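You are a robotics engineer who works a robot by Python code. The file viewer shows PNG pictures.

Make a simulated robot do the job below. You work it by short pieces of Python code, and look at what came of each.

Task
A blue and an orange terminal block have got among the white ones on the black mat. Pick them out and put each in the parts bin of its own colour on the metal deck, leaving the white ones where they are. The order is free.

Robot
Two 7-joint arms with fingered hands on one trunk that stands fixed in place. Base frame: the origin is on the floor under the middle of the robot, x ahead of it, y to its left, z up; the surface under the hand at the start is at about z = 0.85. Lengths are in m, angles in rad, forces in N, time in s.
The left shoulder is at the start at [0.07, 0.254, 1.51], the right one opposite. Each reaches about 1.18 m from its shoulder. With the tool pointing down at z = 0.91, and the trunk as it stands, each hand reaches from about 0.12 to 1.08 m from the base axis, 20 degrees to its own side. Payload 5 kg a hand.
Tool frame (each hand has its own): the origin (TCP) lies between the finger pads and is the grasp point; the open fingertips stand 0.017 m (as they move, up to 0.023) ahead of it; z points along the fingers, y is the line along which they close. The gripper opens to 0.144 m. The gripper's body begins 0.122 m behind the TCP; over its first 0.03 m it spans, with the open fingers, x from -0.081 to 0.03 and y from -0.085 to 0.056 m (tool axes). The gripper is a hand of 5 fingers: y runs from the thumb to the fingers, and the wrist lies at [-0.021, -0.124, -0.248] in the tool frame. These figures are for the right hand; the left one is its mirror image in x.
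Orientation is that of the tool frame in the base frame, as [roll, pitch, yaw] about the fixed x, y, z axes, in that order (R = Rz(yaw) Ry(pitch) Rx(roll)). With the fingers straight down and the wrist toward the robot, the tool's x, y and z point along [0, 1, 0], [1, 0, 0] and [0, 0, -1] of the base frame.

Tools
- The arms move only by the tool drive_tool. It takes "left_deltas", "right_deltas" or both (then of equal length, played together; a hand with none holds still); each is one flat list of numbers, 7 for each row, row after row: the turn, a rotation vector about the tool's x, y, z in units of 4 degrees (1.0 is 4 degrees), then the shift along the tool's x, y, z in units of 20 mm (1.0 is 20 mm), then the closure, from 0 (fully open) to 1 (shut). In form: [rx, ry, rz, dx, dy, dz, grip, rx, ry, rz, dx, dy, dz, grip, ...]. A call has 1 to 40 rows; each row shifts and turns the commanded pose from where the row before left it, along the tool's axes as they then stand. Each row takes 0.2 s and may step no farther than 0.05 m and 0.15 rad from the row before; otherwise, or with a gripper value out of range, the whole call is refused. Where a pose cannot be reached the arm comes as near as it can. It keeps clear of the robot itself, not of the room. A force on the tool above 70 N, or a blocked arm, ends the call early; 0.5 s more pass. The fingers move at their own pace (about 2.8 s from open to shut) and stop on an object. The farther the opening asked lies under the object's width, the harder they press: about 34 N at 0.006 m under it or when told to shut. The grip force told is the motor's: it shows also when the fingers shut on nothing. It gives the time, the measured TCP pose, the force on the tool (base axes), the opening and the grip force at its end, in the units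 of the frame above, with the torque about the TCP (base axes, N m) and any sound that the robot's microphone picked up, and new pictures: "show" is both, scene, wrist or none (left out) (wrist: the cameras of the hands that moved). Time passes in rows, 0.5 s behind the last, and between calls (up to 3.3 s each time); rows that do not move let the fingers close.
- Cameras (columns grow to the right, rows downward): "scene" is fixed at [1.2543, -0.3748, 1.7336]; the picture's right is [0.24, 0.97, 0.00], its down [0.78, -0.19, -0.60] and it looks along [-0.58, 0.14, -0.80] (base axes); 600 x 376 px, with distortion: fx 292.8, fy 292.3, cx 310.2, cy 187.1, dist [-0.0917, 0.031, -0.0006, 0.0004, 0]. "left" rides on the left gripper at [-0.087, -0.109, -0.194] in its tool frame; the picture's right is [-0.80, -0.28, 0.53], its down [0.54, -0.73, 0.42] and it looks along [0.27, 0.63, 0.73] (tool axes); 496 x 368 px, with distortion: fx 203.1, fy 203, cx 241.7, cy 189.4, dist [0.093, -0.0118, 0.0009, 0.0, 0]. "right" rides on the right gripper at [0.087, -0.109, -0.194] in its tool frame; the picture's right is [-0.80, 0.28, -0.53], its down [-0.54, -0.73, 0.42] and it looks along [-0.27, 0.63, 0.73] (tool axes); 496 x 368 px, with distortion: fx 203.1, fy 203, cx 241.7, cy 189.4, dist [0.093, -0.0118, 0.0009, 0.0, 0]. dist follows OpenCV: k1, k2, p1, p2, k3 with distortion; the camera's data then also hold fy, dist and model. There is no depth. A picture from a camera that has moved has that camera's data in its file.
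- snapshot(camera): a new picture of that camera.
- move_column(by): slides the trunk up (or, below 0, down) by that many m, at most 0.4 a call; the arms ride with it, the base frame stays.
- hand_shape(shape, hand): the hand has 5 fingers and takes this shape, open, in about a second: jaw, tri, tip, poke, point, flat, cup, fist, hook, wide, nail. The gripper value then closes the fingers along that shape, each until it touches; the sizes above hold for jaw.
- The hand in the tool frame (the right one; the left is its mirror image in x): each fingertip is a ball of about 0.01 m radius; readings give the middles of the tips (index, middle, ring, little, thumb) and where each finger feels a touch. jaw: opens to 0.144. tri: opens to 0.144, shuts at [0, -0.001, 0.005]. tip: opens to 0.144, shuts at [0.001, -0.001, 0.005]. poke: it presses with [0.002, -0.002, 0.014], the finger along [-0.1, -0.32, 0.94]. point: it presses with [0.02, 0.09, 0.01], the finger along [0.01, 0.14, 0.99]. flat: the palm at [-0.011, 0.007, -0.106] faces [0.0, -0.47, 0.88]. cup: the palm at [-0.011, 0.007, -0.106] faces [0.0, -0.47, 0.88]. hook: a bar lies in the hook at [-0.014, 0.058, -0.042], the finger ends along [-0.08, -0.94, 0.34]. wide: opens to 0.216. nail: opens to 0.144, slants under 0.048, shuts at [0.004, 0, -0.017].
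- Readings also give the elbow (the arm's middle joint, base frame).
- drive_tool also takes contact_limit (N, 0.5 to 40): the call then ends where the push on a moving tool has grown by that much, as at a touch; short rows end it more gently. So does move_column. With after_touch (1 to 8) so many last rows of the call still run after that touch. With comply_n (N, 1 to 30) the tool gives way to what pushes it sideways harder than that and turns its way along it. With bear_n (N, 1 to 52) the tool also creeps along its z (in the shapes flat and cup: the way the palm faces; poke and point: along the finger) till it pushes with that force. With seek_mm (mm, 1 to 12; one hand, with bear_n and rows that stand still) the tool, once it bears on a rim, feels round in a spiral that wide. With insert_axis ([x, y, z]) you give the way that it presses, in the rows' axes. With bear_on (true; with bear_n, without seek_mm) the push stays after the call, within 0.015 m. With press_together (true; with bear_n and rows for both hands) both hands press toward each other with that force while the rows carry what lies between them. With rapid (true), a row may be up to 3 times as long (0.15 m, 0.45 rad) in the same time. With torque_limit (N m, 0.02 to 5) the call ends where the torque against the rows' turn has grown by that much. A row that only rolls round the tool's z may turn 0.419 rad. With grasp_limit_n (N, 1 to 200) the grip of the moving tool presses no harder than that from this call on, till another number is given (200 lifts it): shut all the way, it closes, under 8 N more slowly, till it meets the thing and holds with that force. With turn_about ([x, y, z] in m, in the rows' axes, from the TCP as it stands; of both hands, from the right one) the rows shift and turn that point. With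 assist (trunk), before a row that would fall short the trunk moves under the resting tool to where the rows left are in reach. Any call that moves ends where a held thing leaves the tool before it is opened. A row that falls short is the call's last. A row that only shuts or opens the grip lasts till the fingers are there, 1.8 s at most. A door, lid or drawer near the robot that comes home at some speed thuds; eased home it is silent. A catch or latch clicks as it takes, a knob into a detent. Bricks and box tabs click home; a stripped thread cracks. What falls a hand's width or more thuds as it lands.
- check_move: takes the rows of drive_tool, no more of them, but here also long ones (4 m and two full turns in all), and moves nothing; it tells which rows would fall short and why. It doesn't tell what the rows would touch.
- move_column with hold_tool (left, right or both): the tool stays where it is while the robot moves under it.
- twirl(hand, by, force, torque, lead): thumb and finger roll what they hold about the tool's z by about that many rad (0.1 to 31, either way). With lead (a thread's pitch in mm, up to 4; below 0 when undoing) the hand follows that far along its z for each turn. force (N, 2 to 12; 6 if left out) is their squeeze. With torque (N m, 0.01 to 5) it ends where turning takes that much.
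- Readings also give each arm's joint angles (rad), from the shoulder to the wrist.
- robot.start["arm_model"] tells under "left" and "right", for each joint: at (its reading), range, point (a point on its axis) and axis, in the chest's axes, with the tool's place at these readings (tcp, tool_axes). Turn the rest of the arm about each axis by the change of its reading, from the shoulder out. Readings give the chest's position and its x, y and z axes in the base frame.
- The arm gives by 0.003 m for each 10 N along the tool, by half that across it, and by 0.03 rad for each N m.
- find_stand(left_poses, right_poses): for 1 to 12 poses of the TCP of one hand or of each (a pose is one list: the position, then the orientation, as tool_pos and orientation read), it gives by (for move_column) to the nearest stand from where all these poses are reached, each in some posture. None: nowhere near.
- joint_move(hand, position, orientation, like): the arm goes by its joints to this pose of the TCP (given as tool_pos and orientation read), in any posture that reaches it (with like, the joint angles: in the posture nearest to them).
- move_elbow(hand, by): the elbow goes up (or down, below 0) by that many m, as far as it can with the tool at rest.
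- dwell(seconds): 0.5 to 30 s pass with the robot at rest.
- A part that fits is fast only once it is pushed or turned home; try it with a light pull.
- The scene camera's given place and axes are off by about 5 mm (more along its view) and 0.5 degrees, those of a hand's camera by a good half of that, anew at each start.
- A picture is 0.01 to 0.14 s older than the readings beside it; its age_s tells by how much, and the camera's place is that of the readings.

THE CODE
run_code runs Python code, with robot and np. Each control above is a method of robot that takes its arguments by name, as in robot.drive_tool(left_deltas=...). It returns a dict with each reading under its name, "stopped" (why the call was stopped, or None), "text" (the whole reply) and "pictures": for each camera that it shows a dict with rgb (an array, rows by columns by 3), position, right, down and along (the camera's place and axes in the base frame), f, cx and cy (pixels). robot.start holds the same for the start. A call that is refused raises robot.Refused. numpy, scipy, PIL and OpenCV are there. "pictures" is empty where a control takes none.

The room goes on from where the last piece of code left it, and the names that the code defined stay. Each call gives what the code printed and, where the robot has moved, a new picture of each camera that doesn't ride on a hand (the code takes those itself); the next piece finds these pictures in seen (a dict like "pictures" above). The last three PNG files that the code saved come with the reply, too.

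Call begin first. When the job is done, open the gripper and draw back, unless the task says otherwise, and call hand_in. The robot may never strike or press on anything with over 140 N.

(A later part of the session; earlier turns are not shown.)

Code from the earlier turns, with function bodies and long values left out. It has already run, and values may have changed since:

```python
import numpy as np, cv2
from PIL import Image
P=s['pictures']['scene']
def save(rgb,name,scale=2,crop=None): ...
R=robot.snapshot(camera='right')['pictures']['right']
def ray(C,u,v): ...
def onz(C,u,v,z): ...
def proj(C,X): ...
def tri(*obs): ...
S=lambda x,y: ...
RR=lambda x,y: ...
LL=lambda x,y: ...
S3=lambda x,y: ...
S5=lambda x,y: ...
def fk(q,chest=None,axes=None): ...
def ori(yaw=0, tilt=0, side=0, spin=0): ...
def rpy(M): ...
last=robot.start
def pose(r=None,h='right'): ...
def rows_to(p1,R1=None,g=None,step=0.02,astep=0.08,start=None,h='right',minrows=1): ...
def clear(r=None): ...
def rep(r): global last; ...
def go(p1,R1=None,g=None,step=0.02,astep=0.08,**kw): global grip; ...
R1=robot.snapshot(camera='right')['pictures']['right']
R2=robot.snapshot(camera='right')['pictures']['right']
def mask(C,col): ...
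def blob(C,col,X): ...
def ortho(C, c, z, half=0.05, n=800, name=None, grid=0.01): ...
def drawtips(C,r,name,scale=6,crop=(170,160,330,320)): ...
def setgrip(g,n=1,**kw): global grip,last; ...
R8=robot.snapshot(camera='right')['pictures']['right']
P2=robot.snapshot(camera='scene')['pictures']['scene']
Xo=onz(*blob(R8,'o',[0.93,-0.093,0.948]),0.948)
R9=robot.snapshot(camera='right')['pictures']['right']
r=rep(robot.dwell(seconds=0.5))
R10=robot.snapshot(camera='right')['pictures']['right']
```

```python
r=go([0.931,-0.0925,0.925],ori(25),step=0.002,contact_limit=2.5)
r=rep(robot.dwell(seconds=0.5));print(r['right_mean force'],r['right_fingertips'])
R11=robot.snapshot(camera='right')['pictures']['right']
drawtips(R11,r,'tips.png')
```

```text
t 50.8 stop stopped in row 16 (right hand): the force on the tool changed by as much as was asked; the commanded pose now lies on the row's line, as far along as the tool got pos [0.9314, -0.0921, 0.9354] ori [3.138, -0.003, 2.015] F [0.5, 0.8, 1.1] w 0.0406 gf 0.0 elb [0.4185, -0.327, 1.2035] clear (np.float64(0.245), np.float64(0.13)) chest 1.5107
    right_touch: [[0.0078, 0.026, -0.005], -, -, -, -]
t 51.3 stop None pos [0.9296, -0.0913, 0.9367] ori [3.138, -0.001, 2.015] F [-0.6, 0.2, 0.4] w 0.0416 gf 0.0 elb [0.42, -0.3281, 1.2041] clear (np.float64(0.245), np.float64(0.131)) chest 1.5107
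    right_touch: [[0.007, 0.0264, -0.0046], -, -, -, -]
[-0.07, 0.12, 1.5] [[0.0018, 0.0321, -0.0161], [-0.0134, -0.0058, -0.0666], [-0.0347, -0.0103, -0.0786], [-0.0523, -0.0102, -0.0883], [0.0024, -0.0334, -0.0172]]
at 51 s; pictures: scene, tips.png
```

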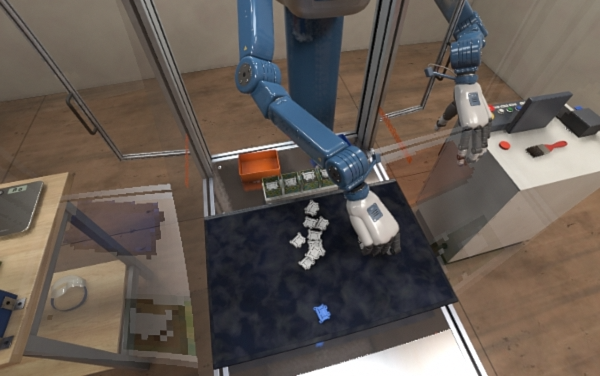

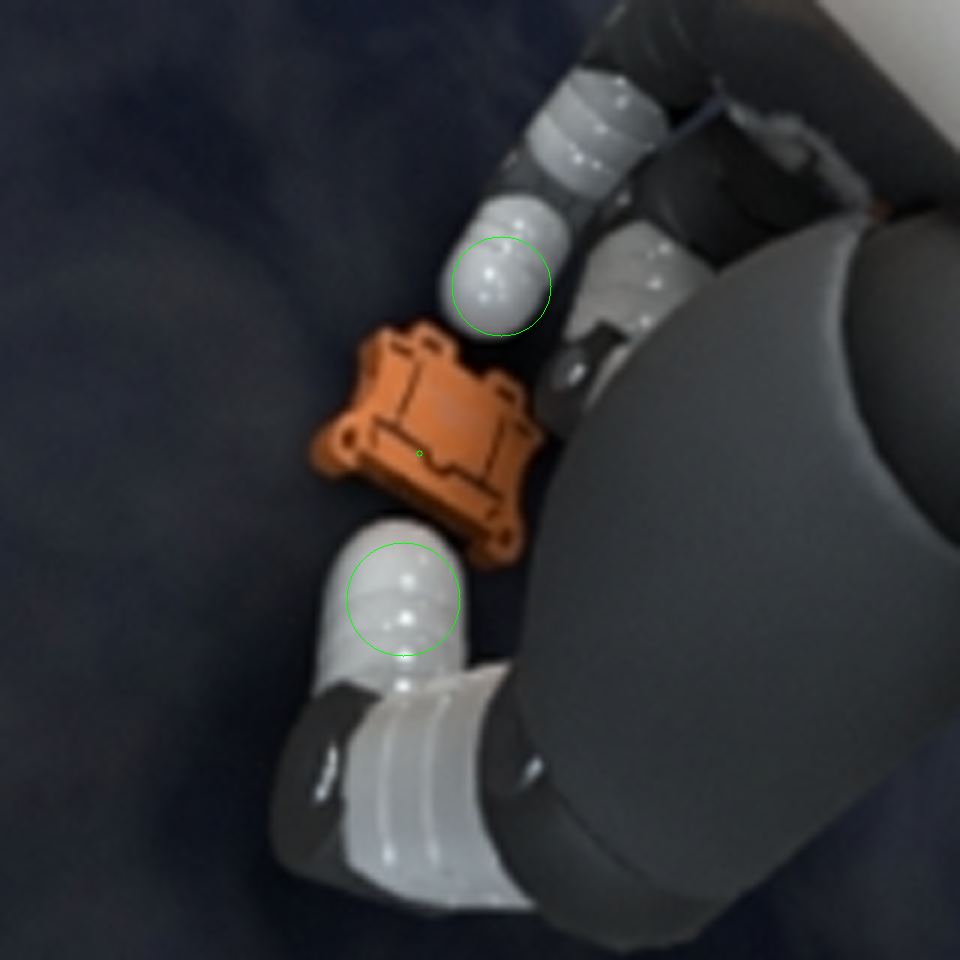

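```python
r=setgrip(0.7,4,bear_n=3)
r=setgrip(1.0,8,bear_n=3,grasp_limit_n=6)
R12=robot.snapshot(camera='right')['pictures']['right'];drawtips(R12,r,'tips0.png')
p,M=pose()
r=go(p+[0,0,0.032],M,step=0.008)
r=rep(robot.dwell(seconds=0.5));print(r['right_fingertips'])
R13=robot.snapshot(camera='right')['pictures']['right'];drawtips(R13,r,'tips.png')
```

```text
0.7 w 0.0427 gf 0.1 gap 0.0455 [ 0.0018  0.0321 -0.0161] [ 0.0024 -0.0334 -0.0172] [-0.0134 -0.0058 -0.0666] F [0.3, 0.3, 2.2] pos [0.9297, -0.0927, 0.9368] None ['right_touch: [[0.0068, 0.0274, -0.0048], -, -, -, -]']
1.0 w 0.0221 gf 4.9 gap 0.0235 [ 0.0038  0.0195 -0.016 ] [ 0.0022 -0.0239 -0.0177] [-0.0121 -0.0037 -0.0788] F [-1.0, -0.7, 3.0] pos [0.9299, -0.0925, 0.9364] None ['right_touch: [[0.0071, 0.0135, -0.0119], -, -, -, [0.0037, -0.0152, -0.0134]]']
t 56.4 stop None pos [0.9287, -0.091, 0.965] ori [-3.137, -0.005, 2.012] F [0.1, -0.6, -0.3] w 0.0199 gf 5.7 elb [0.422, -0.3333, 1.2111] clear (np.float64(0.238), np.float64(0.132)) chest 1.5107
    right_touch: [[0.0028, 0.0131, -0.0078], -, -, -, [-0.0015, -0.0156, -0.0084]]
t 56.9 stop None pos [0.9291, -0.0906, 0.9655] ori [-3.136, -0.007, 2.012] F [0.0, 1.0, -0.6] w 0.0199 gf 5.0 elb [0.422, -0.3333, 1.2111] clear (np.float64(0.239), np.float64(0.13)) chest 1.5107
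    right_touch: [[0.003, 0.0147, -0.0082], -, -, -, [-0.0012, -0.0152, -0.0081]]
[[0.0042, 0.0186, -0.0163], [-0.0115, -0.0028, -0.0811], [-0.0345, -0.0074, -0.0912], [-0.0527, -0.0088, -0.0976], [0.0022, -0.0233, -0.0182]]
at 57 s; pictures: scene, tips0.png, tips.png
```

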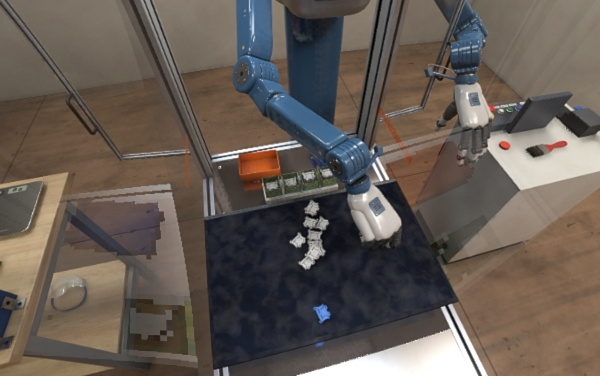

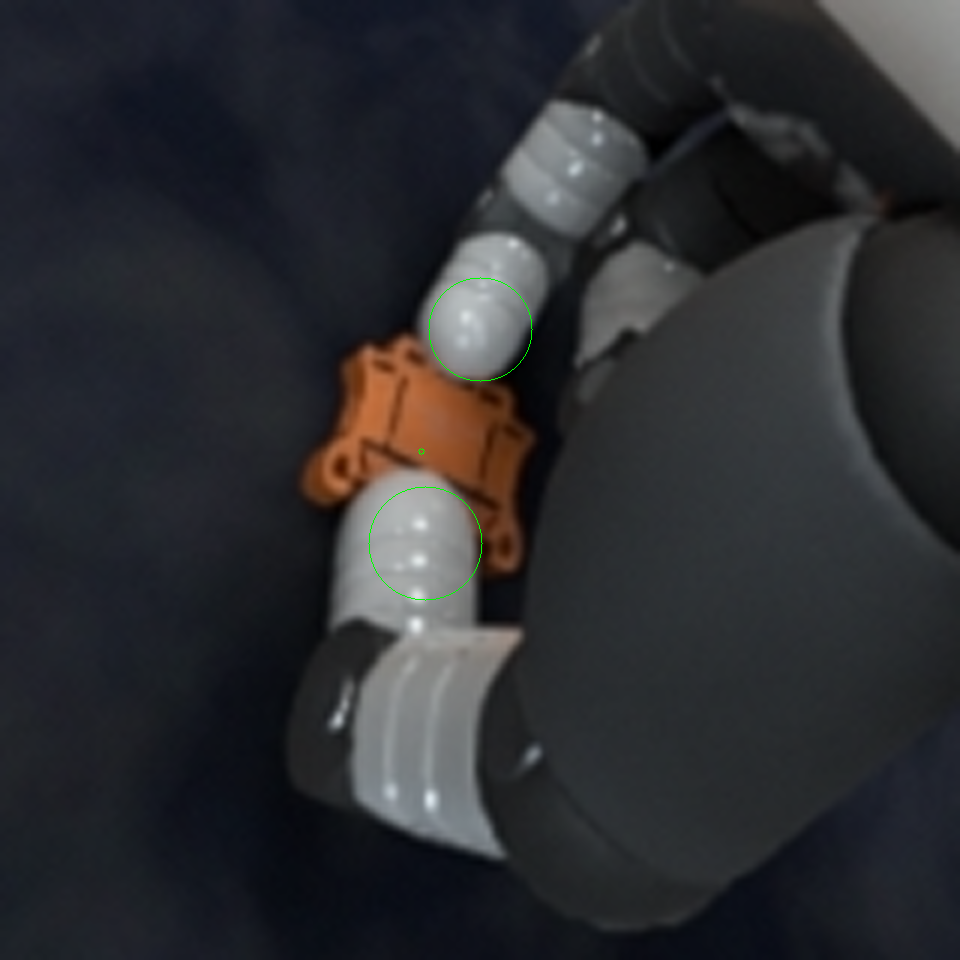

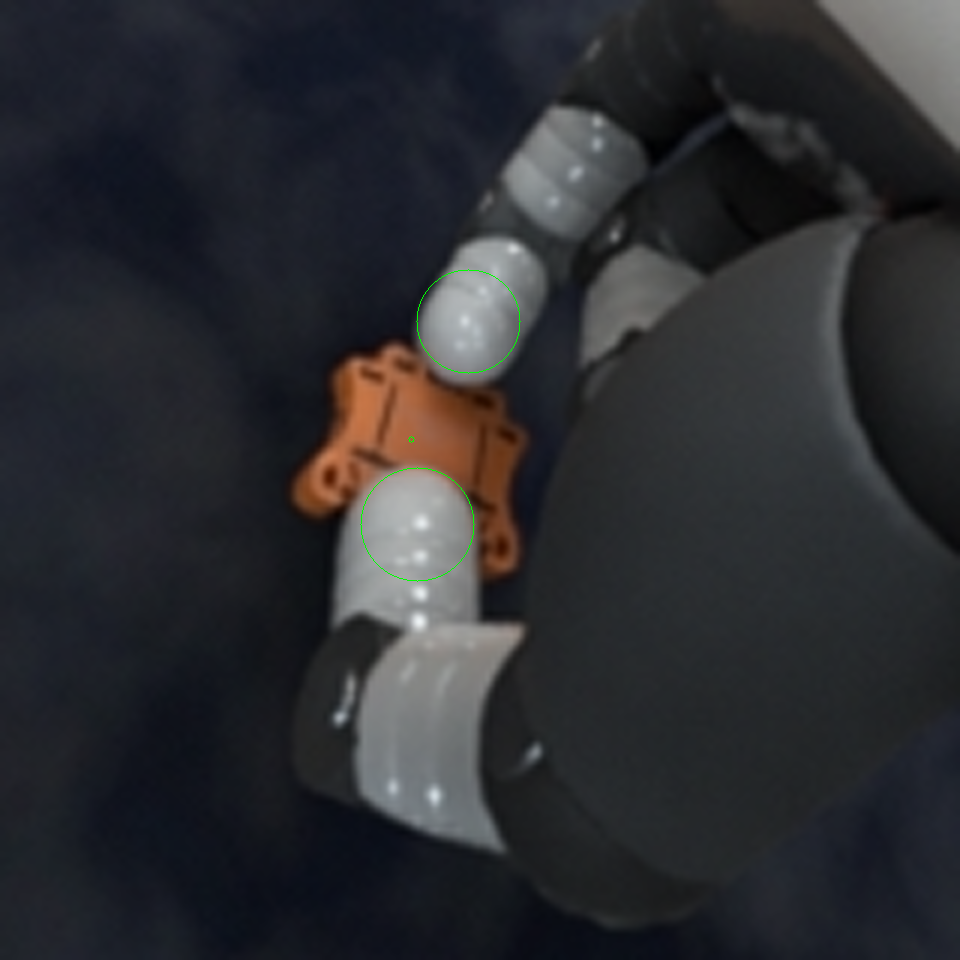

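```python
r=rep(robot.dwell(seconds=3));print(r['right_fingertips'])
R14=robot.snapshot(camera='right')['pictures']['right'];drawtips(R14,r,'tips.png')
print(blob(R13,'o',pose()[0])[1:],blob(R14,'o',pose()[0])[1:])
print('orange bin far-left',tri((R,215/2,442/2),(R1,523/3,783/3)),'near-left',tri((R,122/2,540/2),(R1,425/3,932/3)),'near-right',tri((R,275/2,612/2),(R1,625/3,1026/3)))
print('blue far-right',tri((R1,315/3,678/3),(R2,325/3,1035/3)))
Image.fromarray(np.hstack([ortho(C,[0.55,-0.25],0.905,half=0.28,n=650,grid=0.05) for C in (R,R1,P)])).save('ortho.png')
```

```text
t 59.9 stop None pos [0.9291, -0.0906, 0.9655] ori [-3.139, -0.004, 2.012] F [0.8, -0.4, -0.7] w 0.0194 gf 5.8 elb [0.4201, -0.3299, 1.2116] clear (np.float64(0.239), np.float64(0.13)) chest 1.5107
    right_touch: [[0.0055, 0.0146, -0.0068], -, -, -, [-0.0007, -0.0146, -0.0063]]
[[0.0042, 0.0186, -0.0163], [-0.0115, -0.0028, -0.0811], [-0.0345, -0.0074, -0.0912], [-0.0518, -0.009, -0.0992], [0.004, -0.0231, -0.0169]]
(np.float64(234.19565217391303), np.float64(231.04037267080744)) (np.float64(233.9811320754717), np.float64(230.9946091644205))
orange bin far-left (array([ 0.5556, -0.306 ,  0.8925]), [0.0001, 0.0001]) near-left (array([ 0.4553, -0.2995,  0.8684]), [0.0007, 0.0007]) near-right (array([ 0.4457, -0.4438,  0.9066]), [0.0017, 0.0017])
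blue far-right (array([ 0.56  , -0.1453,  0.8871]), [0.0006, 0.0006])
at 60 s; pictures: scene, tips.png, ortho.png
```

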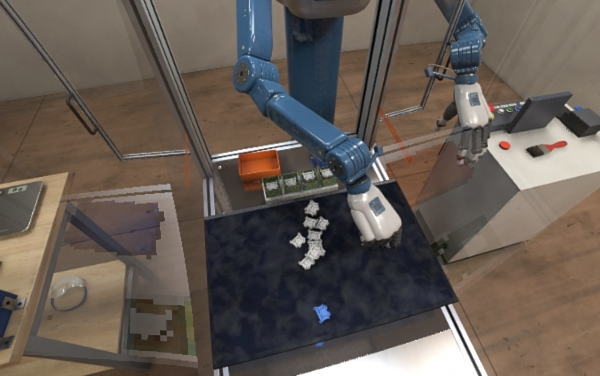

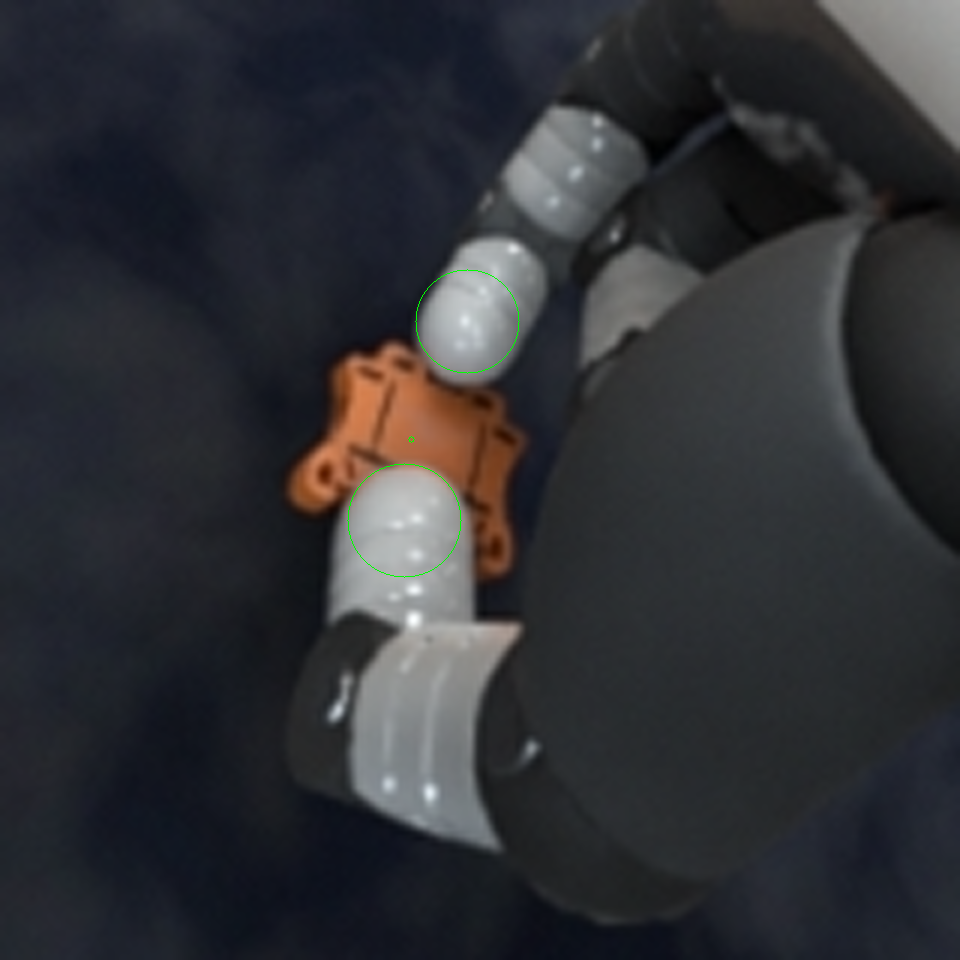

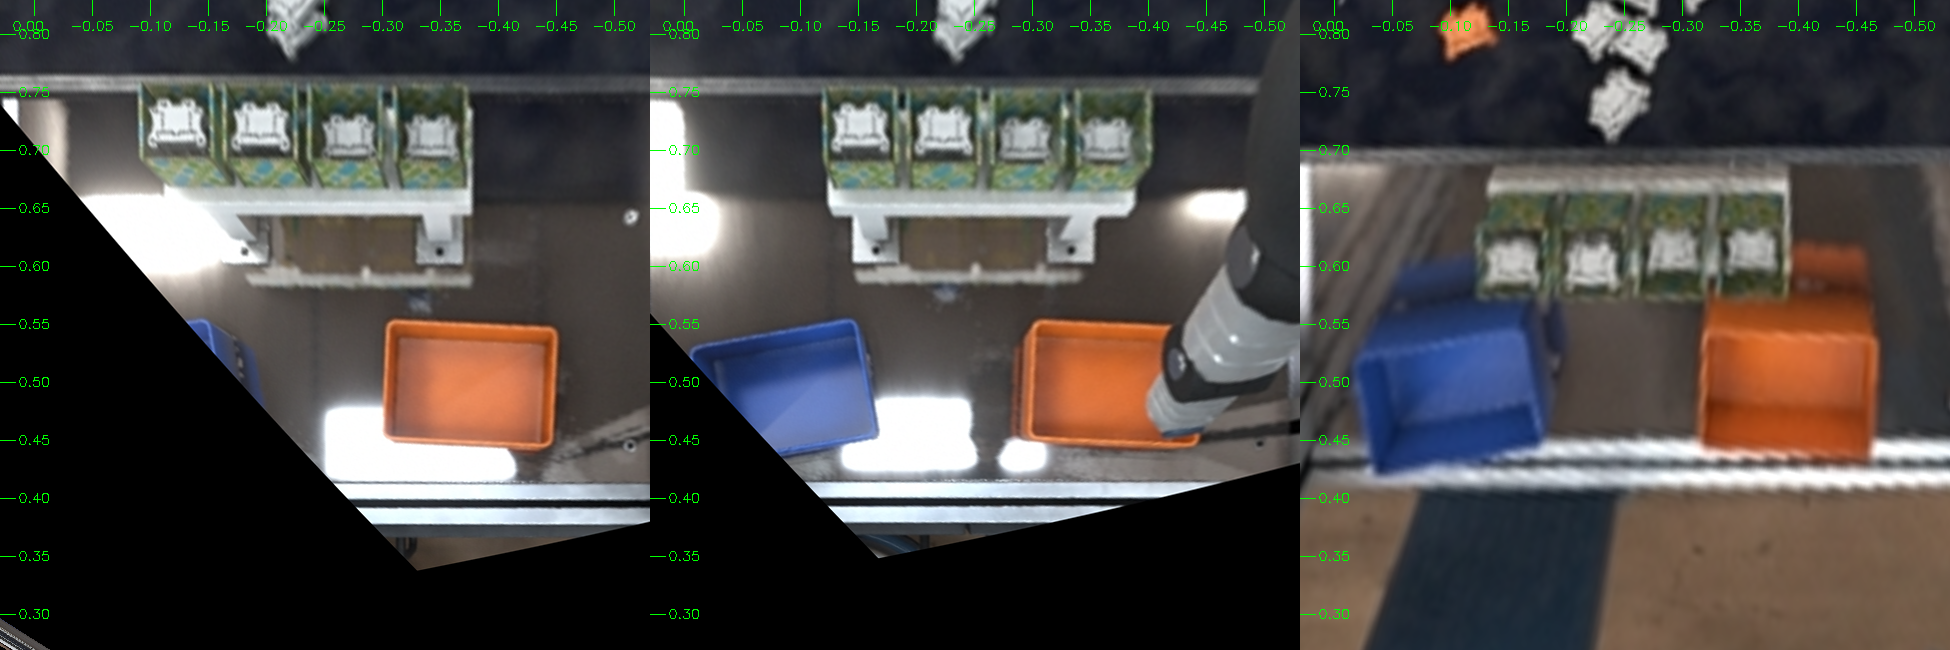

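```python
def held(col):
    C=robot.snapshot(camera='right')['pictures']['right']
    m=mask(C,col)[200:270,205:275]
    ys,xs=np.nonzero(m)
    print('   held px',m.sum(),(xs.mean()+205).round(1) if m.sum() else None,(ys.mean()+200).round(1) if m.sum() else None)
    return C,m.sum()>150 and last['right_grip_width']>0.012
for p,y in (([0.88,-0.09,1.0],20),([0.77,-0.095,1.03],15),([0.66,-0.105,1.035],15),([0.57,-0.13,1.035],12)):
    r=go(p,ori(y),step=0.013,astep=0.04)
    C,ok=held('o')
    if not ok or r['stopped'] or min(clear())<0.09: break
save(C['rgb'],'right.png',3)
```

```text
t 61.5 stop None pos [0.8809, -0.0911, 0.9999] ori [-3.141, 0.001, 1.919] F [0.1, 0.2, -0.8] w 0.0197 gf 6.7 elb [0.3882, -0.3638, 1.1837] clear (np.float64(0.211), np.float64(0.131)) chest 1.5107
    right_touch: [[0.0046, 0.0141, -0.008], -, -, -, [-0.0011, -0.0143, -0.0068]]
   held px 337 233.6 231.1
t 63.7 stop None pos [0.7689, -0.0963, 1.0313] ori [3.135, -0.004, 1.833] F [-0.2, -0.2, -1.1] w 0.0197 gf 5.8 elb [0.3239, -0.4045, 1.1458] clear (np.float64(0.169), np.float64(0.135)) chest 1.5092
    right_touch: [[0.0046, 0.0141, -0.007], -, -, -, [-0.0009, -0.0147, -0.0071]]
   held px 392 234.3 231.8
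t 66.1 stop None pos [0.6621, -0.1043, 1.0327] ori [-3.141, -0.001, 1.831] F [0.0, -0.6, -1.2] w 0.0197 gf 5.7 elb [0.2573, -0.4458, 1.1226] clear (np.float64(0.164), np.float64(0.143)) chest 1.5092
    right_touch: [[0.0037, 0.0137, -0.0072], -, -, -, [-0.0011, -0.0151, -0.0067]]
   held px 277 232.0 230.9
t 68.3 stop None pos [0.5686, -0.1298, 1.0367] ori [-3.139, -0.002, 1.779] F [-0.2, -0.2, 0.5] w 0.0197 gf 5.9 elb [0.1895, -0.4817, 1.1187] clear (np.float64(0.18), np.float64(0.169)) chest 1.5105
    right_touch: [[0.0036, 0.0143, -0.0072], -, -, -, [-0.0013, -0.0147, -0.007]]
   held px 142 229.8 230.4
at 68 s; pictures: scene, right.png
```

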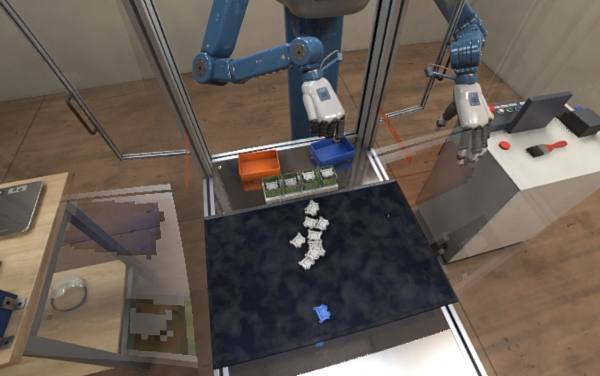

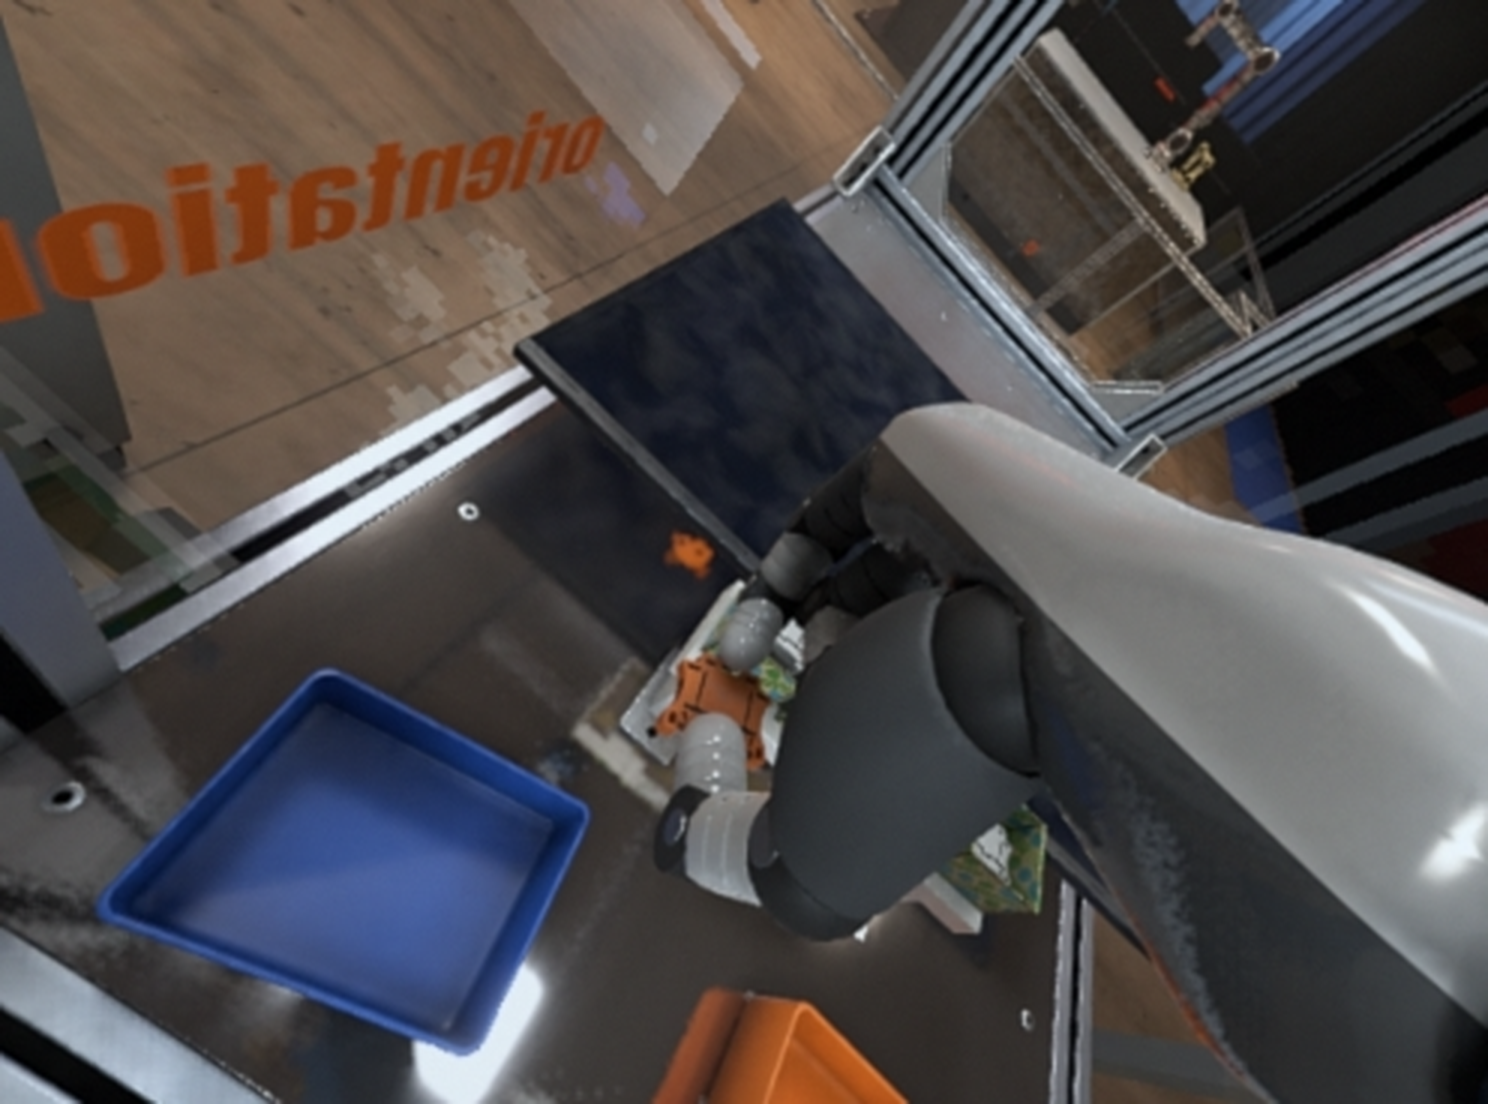

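```python
Ca=C
def held(col):
    C=robot.snapshot(camera='right')['pictures']['right']
    hsv=cv2.cvtColor(C['rgb'],cv2.COLOR_RGB2HSV).astype(int)
    m=((hsv[...,0]<20)&(hsv[...,1]>120)&(hsv[...,2]>50)) if col=='o' else ((hsv[...,0]>100)&(hsv[...,0]<120)&(hsv[...,1]>100)&(hsv[...,2]>75))
    m=m[200:270,205:275]
    ys,xs=np.nonzero(m)
    print('   held px',m.sum(),(xs.mean()+205).round(1) if m.sum() else None,(ys.mean()+200).round(1) if m.sum() else None)
    return C,m.sum()>150 and last['right_grip_width']>0.012
print('mirror of old place',proj(Ca,[0.836,-0.115,2*0.86-0.945])*3,'mirror of new place',proj(Ca,[0.93,-0.091,2*0.86-0.945])*3)
r=go([0.55,-0.25,1.03],ori(0),step=0.013,astep=0.04)
Cb,ok=held('o')
save(Cb['rgb'],'right.png',3)
print(r['right_joint angles'])
```

```text
mirror of old place [[691.54009983 560.33436114]] mirror of new place [[717.03221613 494.00242292]]
t 71.4 stop None pos [0.5531, -0.2497, 1.0298] ori [-3.141, 0.004, 1.574] F [0.6, -0.5, 0.1] w 0.0197 gf 6.1 elb [0.1226, -0.5555, 1.1522] clear (np.float64(0.161), np.float64(0.289)) chest 1.5104
    right_touch: [[0.0041, 0.0147, -0.0076], -, -, -, [-0.0012, -0.0146, -0.0068]]
   held px 563 236.1 231.2
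[0.052, 0.726, -0.421, 2.328, 0.276, -1.461, 0.745]
at 71 s; pictures: scene, right.png
```

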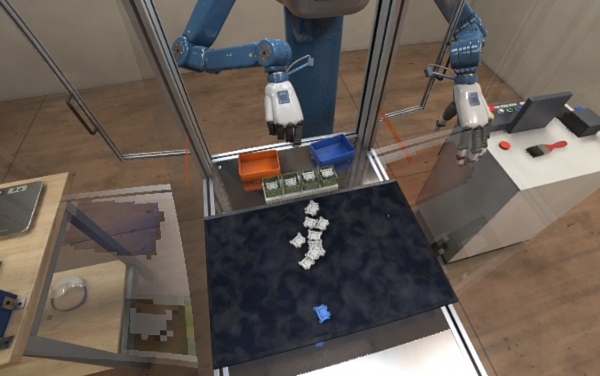

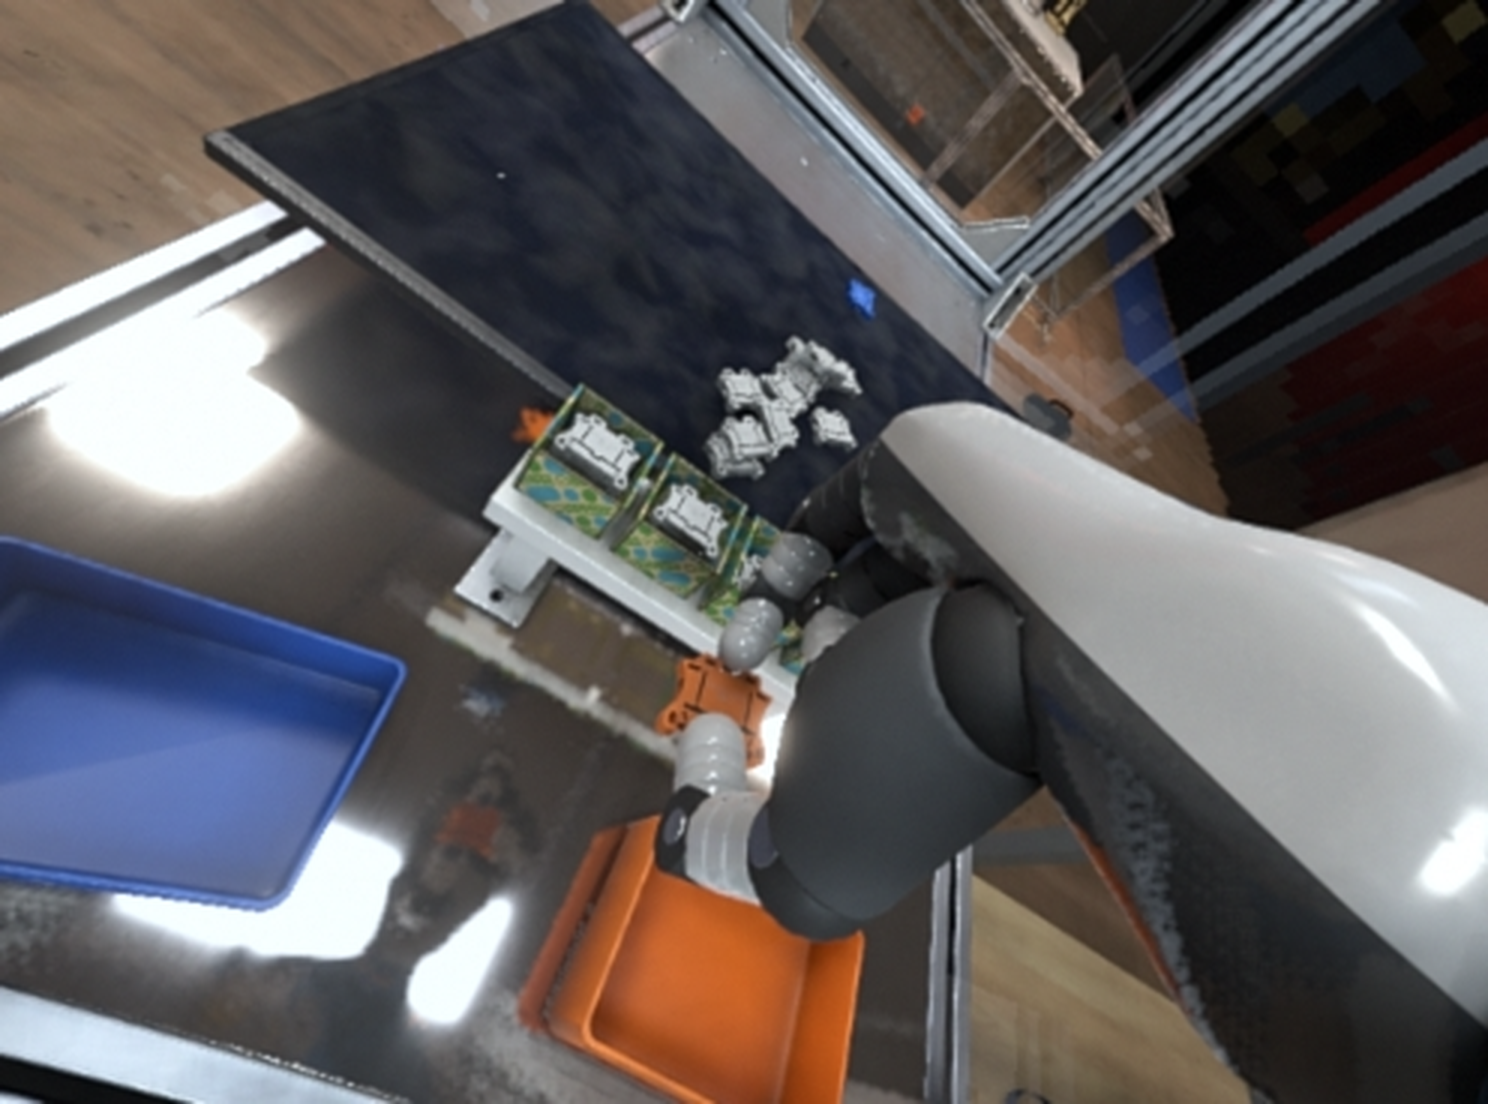

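```python
print('spot',tri((Ca,690/3,555/3),(Cb,538/3,428/3)))
print('bin corner near-left',tri((R,122/2,540/2),(R1,425/3,932/3),(Cb,583/3,1040/3)))
print('blue far-right',tri((R1,315/3,678/3),(Ca,588/3,812/3),(Cb,405/3,668/3)),'blue near-right',tri((R1,212/3,848/3),(Ca,468/3,1052/3),(Cb,272/3,908/3)))
rows=rows_to([0.503,-0.368,0.96],ori(-40),step=0.012,astep=0.05)
print(robot.check_move(right_deltas=rows)['text'])
r=go([0.53,-0.31,1.0],ori(-20),step=0.012,astep=0.05)
C,ok=held('o')
if ok and not r['stopped'] and min(clear())>0.1:
    r=go([0.503,-0.368,0.95],ori(-40),step=0.012,astep=0.05)
    C,ok=held('o')
save(C['rgb'],'right.png',3);print(r['right_joint angles'])
```

```text
spot (array([ 0.8315, -0.1095,  0.7843]), [0.0001, 0.0001])
bin corner near-left (array([ 0.4528, -0.3006,  0.8925]), [0.0026, 0.0051, 0.0031])
blue far-right (array([ 0.5581, -0.1458,  0.8877]), [0.0016, 0.0004, 0.0012]) blue near-right (array([ 0.4559, -0.1632,  0.8793]), [0.0008, 0.0013, 0.0009])
every row is in reach
right fingertips at the last pose, as now bent (base frame): [[0.518, -0.377, 0.976], [0.491, -0.375, 1.043], [0.473, -0.392, 1.053], [0.46, -0.404, 1.06], [0.486, -0.35, 0.977]]
t 73.5 stop None pos [0.5284, -0.3095, 1.0003] ori [3.139, -0.002, 1.223] F [-0.2, 0.2, -0.3] w 0.0197 gf 6.0 elb [0.0688, -0.5474, 1.1419] clear (np.float64(0.189), np.float64(0.326)) chest 1.5098
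    right_touch: [[0.0038, 0.0132, -0.0067], -, -, -, [-0.0009, -0.0154, -0.0077]]
   held px 1441 229.0 244.4
t 75.5 stop None pos [0.502, -0.3686, 0.9511] ori [-3.139, -0.001, 0.869] F [0.1, -0.9, 0.0] w 0.0197 gf 6.1 elb [0.0215, -0.5213, 1.1316] clear (np.float64(0.203), np.float64(0.343)) chest 1.5098
    right_touch: [[0.0041, 0.0138, -0.007], -, -, -, [-0.0012, -0.0152, -0.0071]]
   held px 2451 228.6 234.9
[-0.218, 0.625, -0.246, 2.264, -0.07, -1.585, 1.194]
at 76 s; pictures: scene, right.png
```

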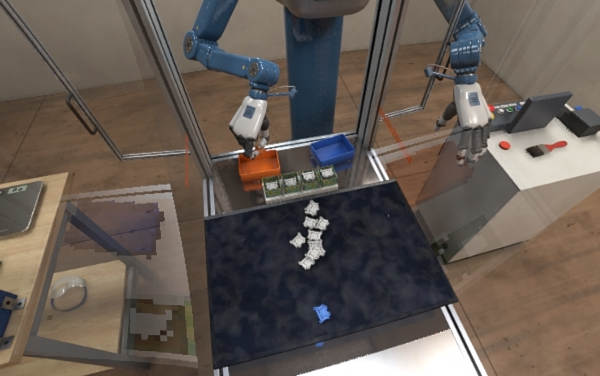

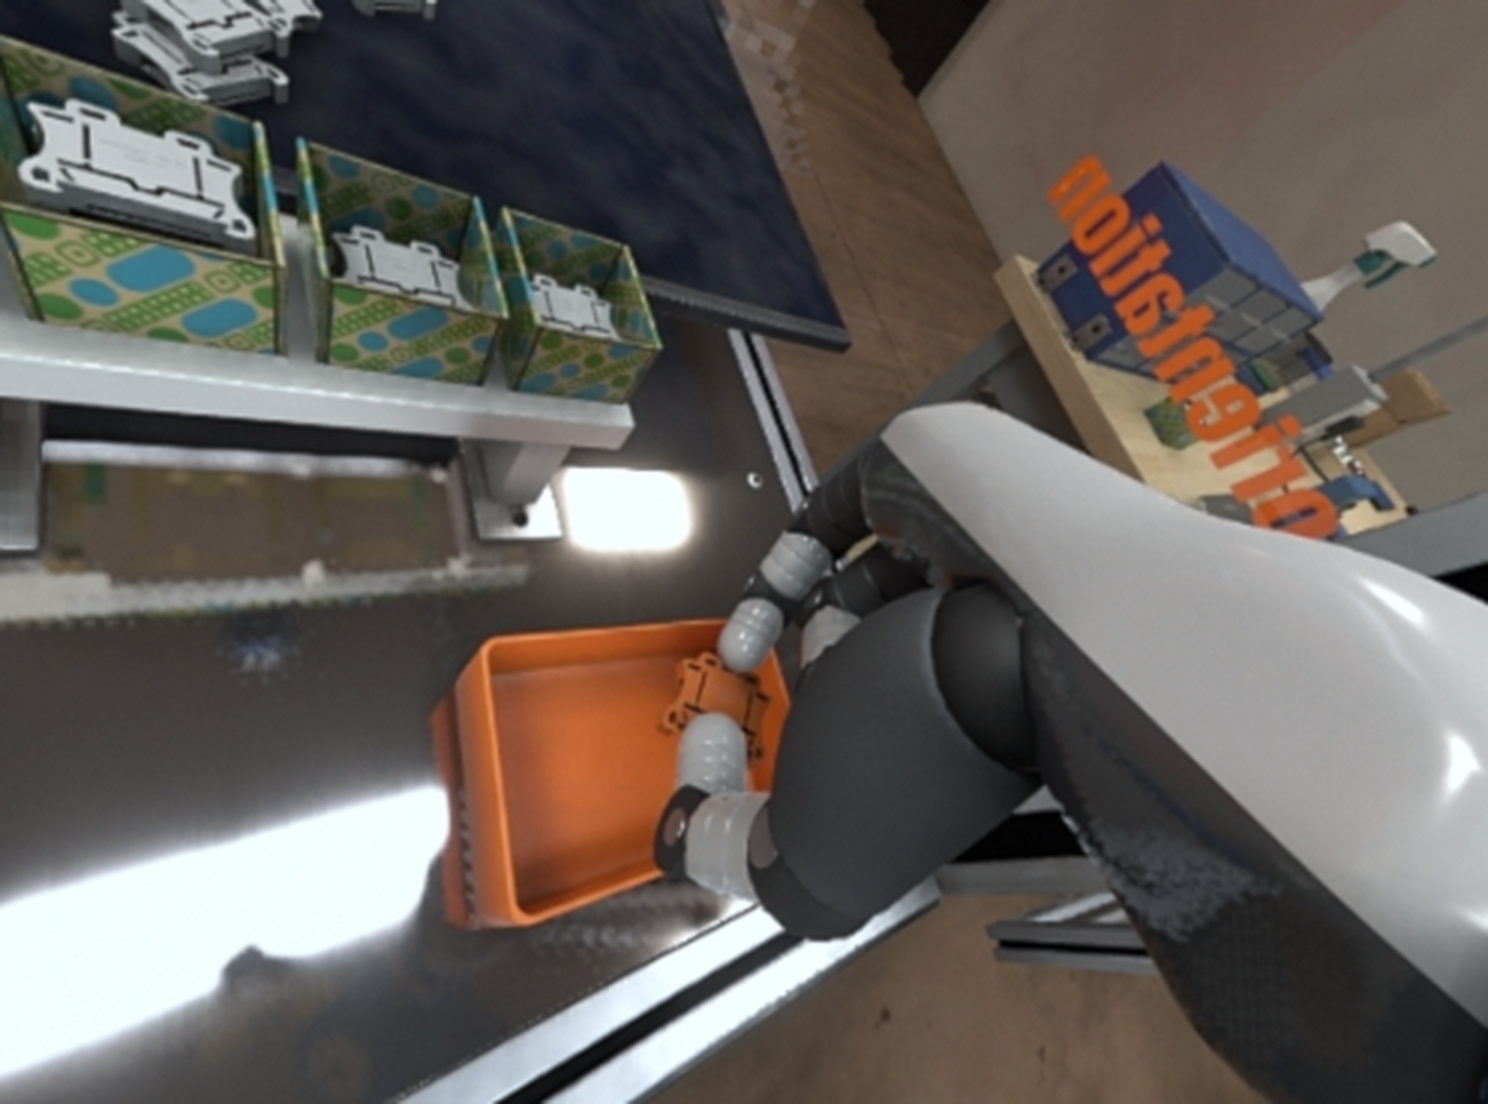

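```python
r=go([0.505,-0.368,0.90],ori(-40),step=0.005,contact_limit=2.5)
if not r['stopped']:
    r=go([0.505,-0.368,0.848],ori(-40),step=0.003,contact_limit=2)
C,ok=held('o');save(C['rgb'],'right.png',3)
```

```text
t 78.1 stop None pos [0.5056, -0.3686, 0.8985] ori [-3.142, 0.0, 0.873] F [-0.9, 0.0, -0.4] w 0.0198 gf 6.2 elb [0.015, -0.5117, 1.1231] clear (np.float64(0.202), np.float64(0.344)) chest 1.5102
    right_touch: [[0.0036, 0.0144, -0.0062], -, -, -, [-0.0032, -0.0153, -0.0071]]
t 80.3 stop stopped in row 9 (right hand): the force on the tool changed by as much as was asked; the commanded pose now lies on the row's line, as far along as the tool got pos [0.5048, -0.3688, 0.8797] ori [-3.141, 0.002, 0.869] F [0.4, 0.0, 0.2] w 0.0189 gf 5.9 elb [0.01, -0.5086, 1.1201] clear (np.float64(0.203), np.float64(0.343)) chest 1.5102
    right_touch: [[0.0047, 0.0142, -0.0073], -, -, -, [0.0001, -0.0156, -0.0067]]
   held px 2869 229.8 231.1
at 80 s; pictures: scene, right.png
```

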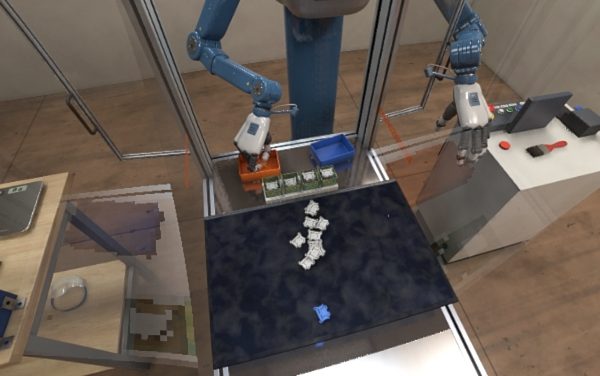

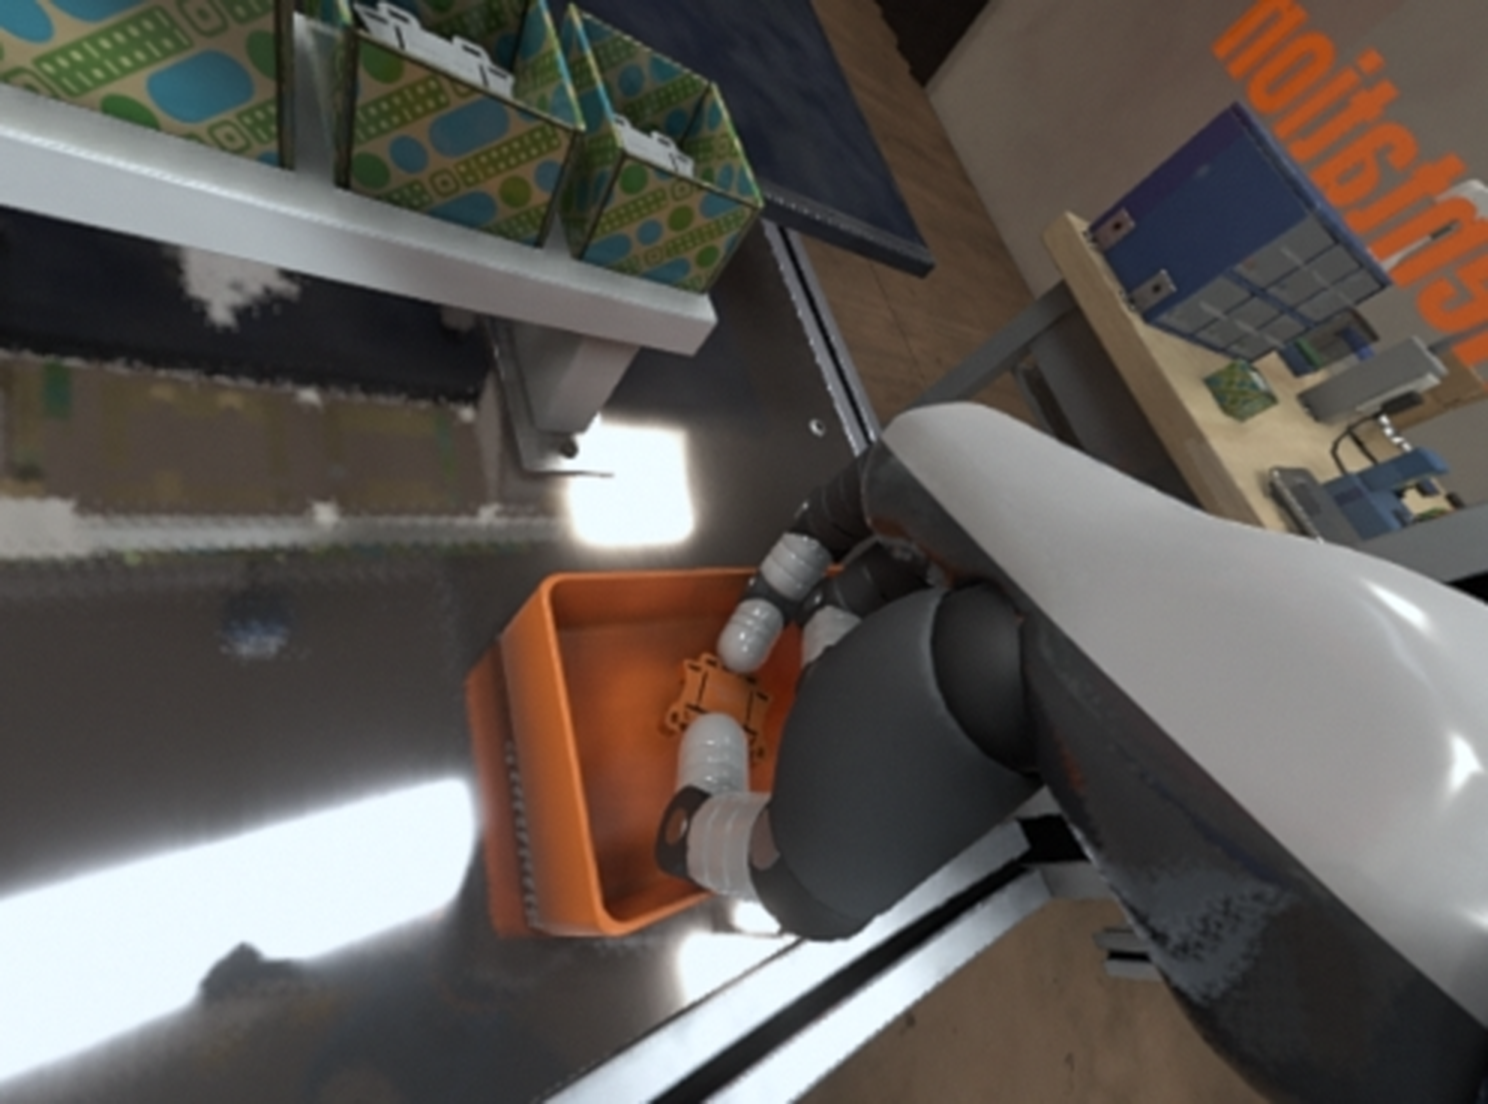

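```python
Cd=C
print(last['text'])
print('far-left',tri((Cd,548/3,576/3),(R,215/2,442/2),(R1,523/3,783/3)))
print('near-left',tri((Cd,612/3,934/3),(R,122/2,540/2),(R1,425/3,932/3),(Cb,583/3,1040/3)))
Image.fromarray(np.hstack([ortho(Cx,[0.5,-0.375],0.90,half=0.1,n=600,grid=0.02) for Cx in (R,Cb,Cd)])).save('ortho.png')
P3=robot.snapshot(camera='scene')['pictures']['scene']
save(np.hstack([P['rgb'][130:200,220:300],P3['rgb'][130:200,220:300]]),'scene.png',10)
```

```text
time: 80.3
left_tool_pos: [0.7072, 0.2534, 1.0486]
left_orientation: [-3.139, -0.002, 1.57]
left_wrist_force: [-0.1, -0.3, 0.8]
left_wrist_torque: [-0.02, -0.01, -0.02]
left_grip_width: 0.1435
left_gripper_force: 0.0
left_shape: jaw
left_fingertips: [[-0.0084, 0.0808, 0.0048], [0.0161, 0.0826, 0.0065], [0.0398, 0.0835, -0.0004], [0.0611, 0.0793, -0.0256], [-0.0003, -0.0827, 0.003]]
left_joint angles: [0.459, 0.721, -0.62, 1.986, 0.442, -1.386, 0.744]
left_elbow: [0.2578, 0.5468, 1.1972]
right_tool_pos: [0.5048, -0.3688, 0.8797]
right_orientation: [-3.141, 0.002, 0.869]
right_wrist_force: [0.4, 0.0, 0.2]
right_wrist_torque: [-0.01, 0.0, -0.02]
right_grip_width: 0.0189
right_gripper_force: 5.9
right_shape: nail
right_fingertips: [[0.004, 0.0187, -0.0151], [-0.012, -0.0027, -0.083], [-0.0357, -0.0065, -0.0921], [-0.054, -0.0081, -0.1003], [0.0033, -0.0222, -0.018]]
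right_touch: [[0.0047, 0.0142, -0.0073], -, -, -, [0.0001, -0.0156, -0.0067]]
right_joint angles: [-0.237, 0.599, -0.302, 2.122, -0.14, -1.442, 1.244]
right_elbow: [0.01, -0.5086, 1.1201]
right joints allow a turn about the tool's z of: [1.396, -4.712]
trunk travel left (down, up): [-0.608, 0.332]
chest position: [0.0064, -0.0002, 1.5102]
chest axes: [[1.0, 0.0, -0.0037], [0.0, 1.0, 0.0001], [0.0037, -0.0001, 1.0]]
stopped in row 9 (right hand): the force on the tool changed by as much as was asked; the commanded pose now lies on the row's line, as far along as the tool got
far-left (array([ 0.5552, -0.3061,  0.8926]), [0.0007, 0.0004, 0.0003])
near-left (array([ 0.452 , -0.3004,  0.8961]), [0.0019, 0.0035, 0.0055, 0.0017])
at 80 s; pictures: ortho.png, scene.png
```

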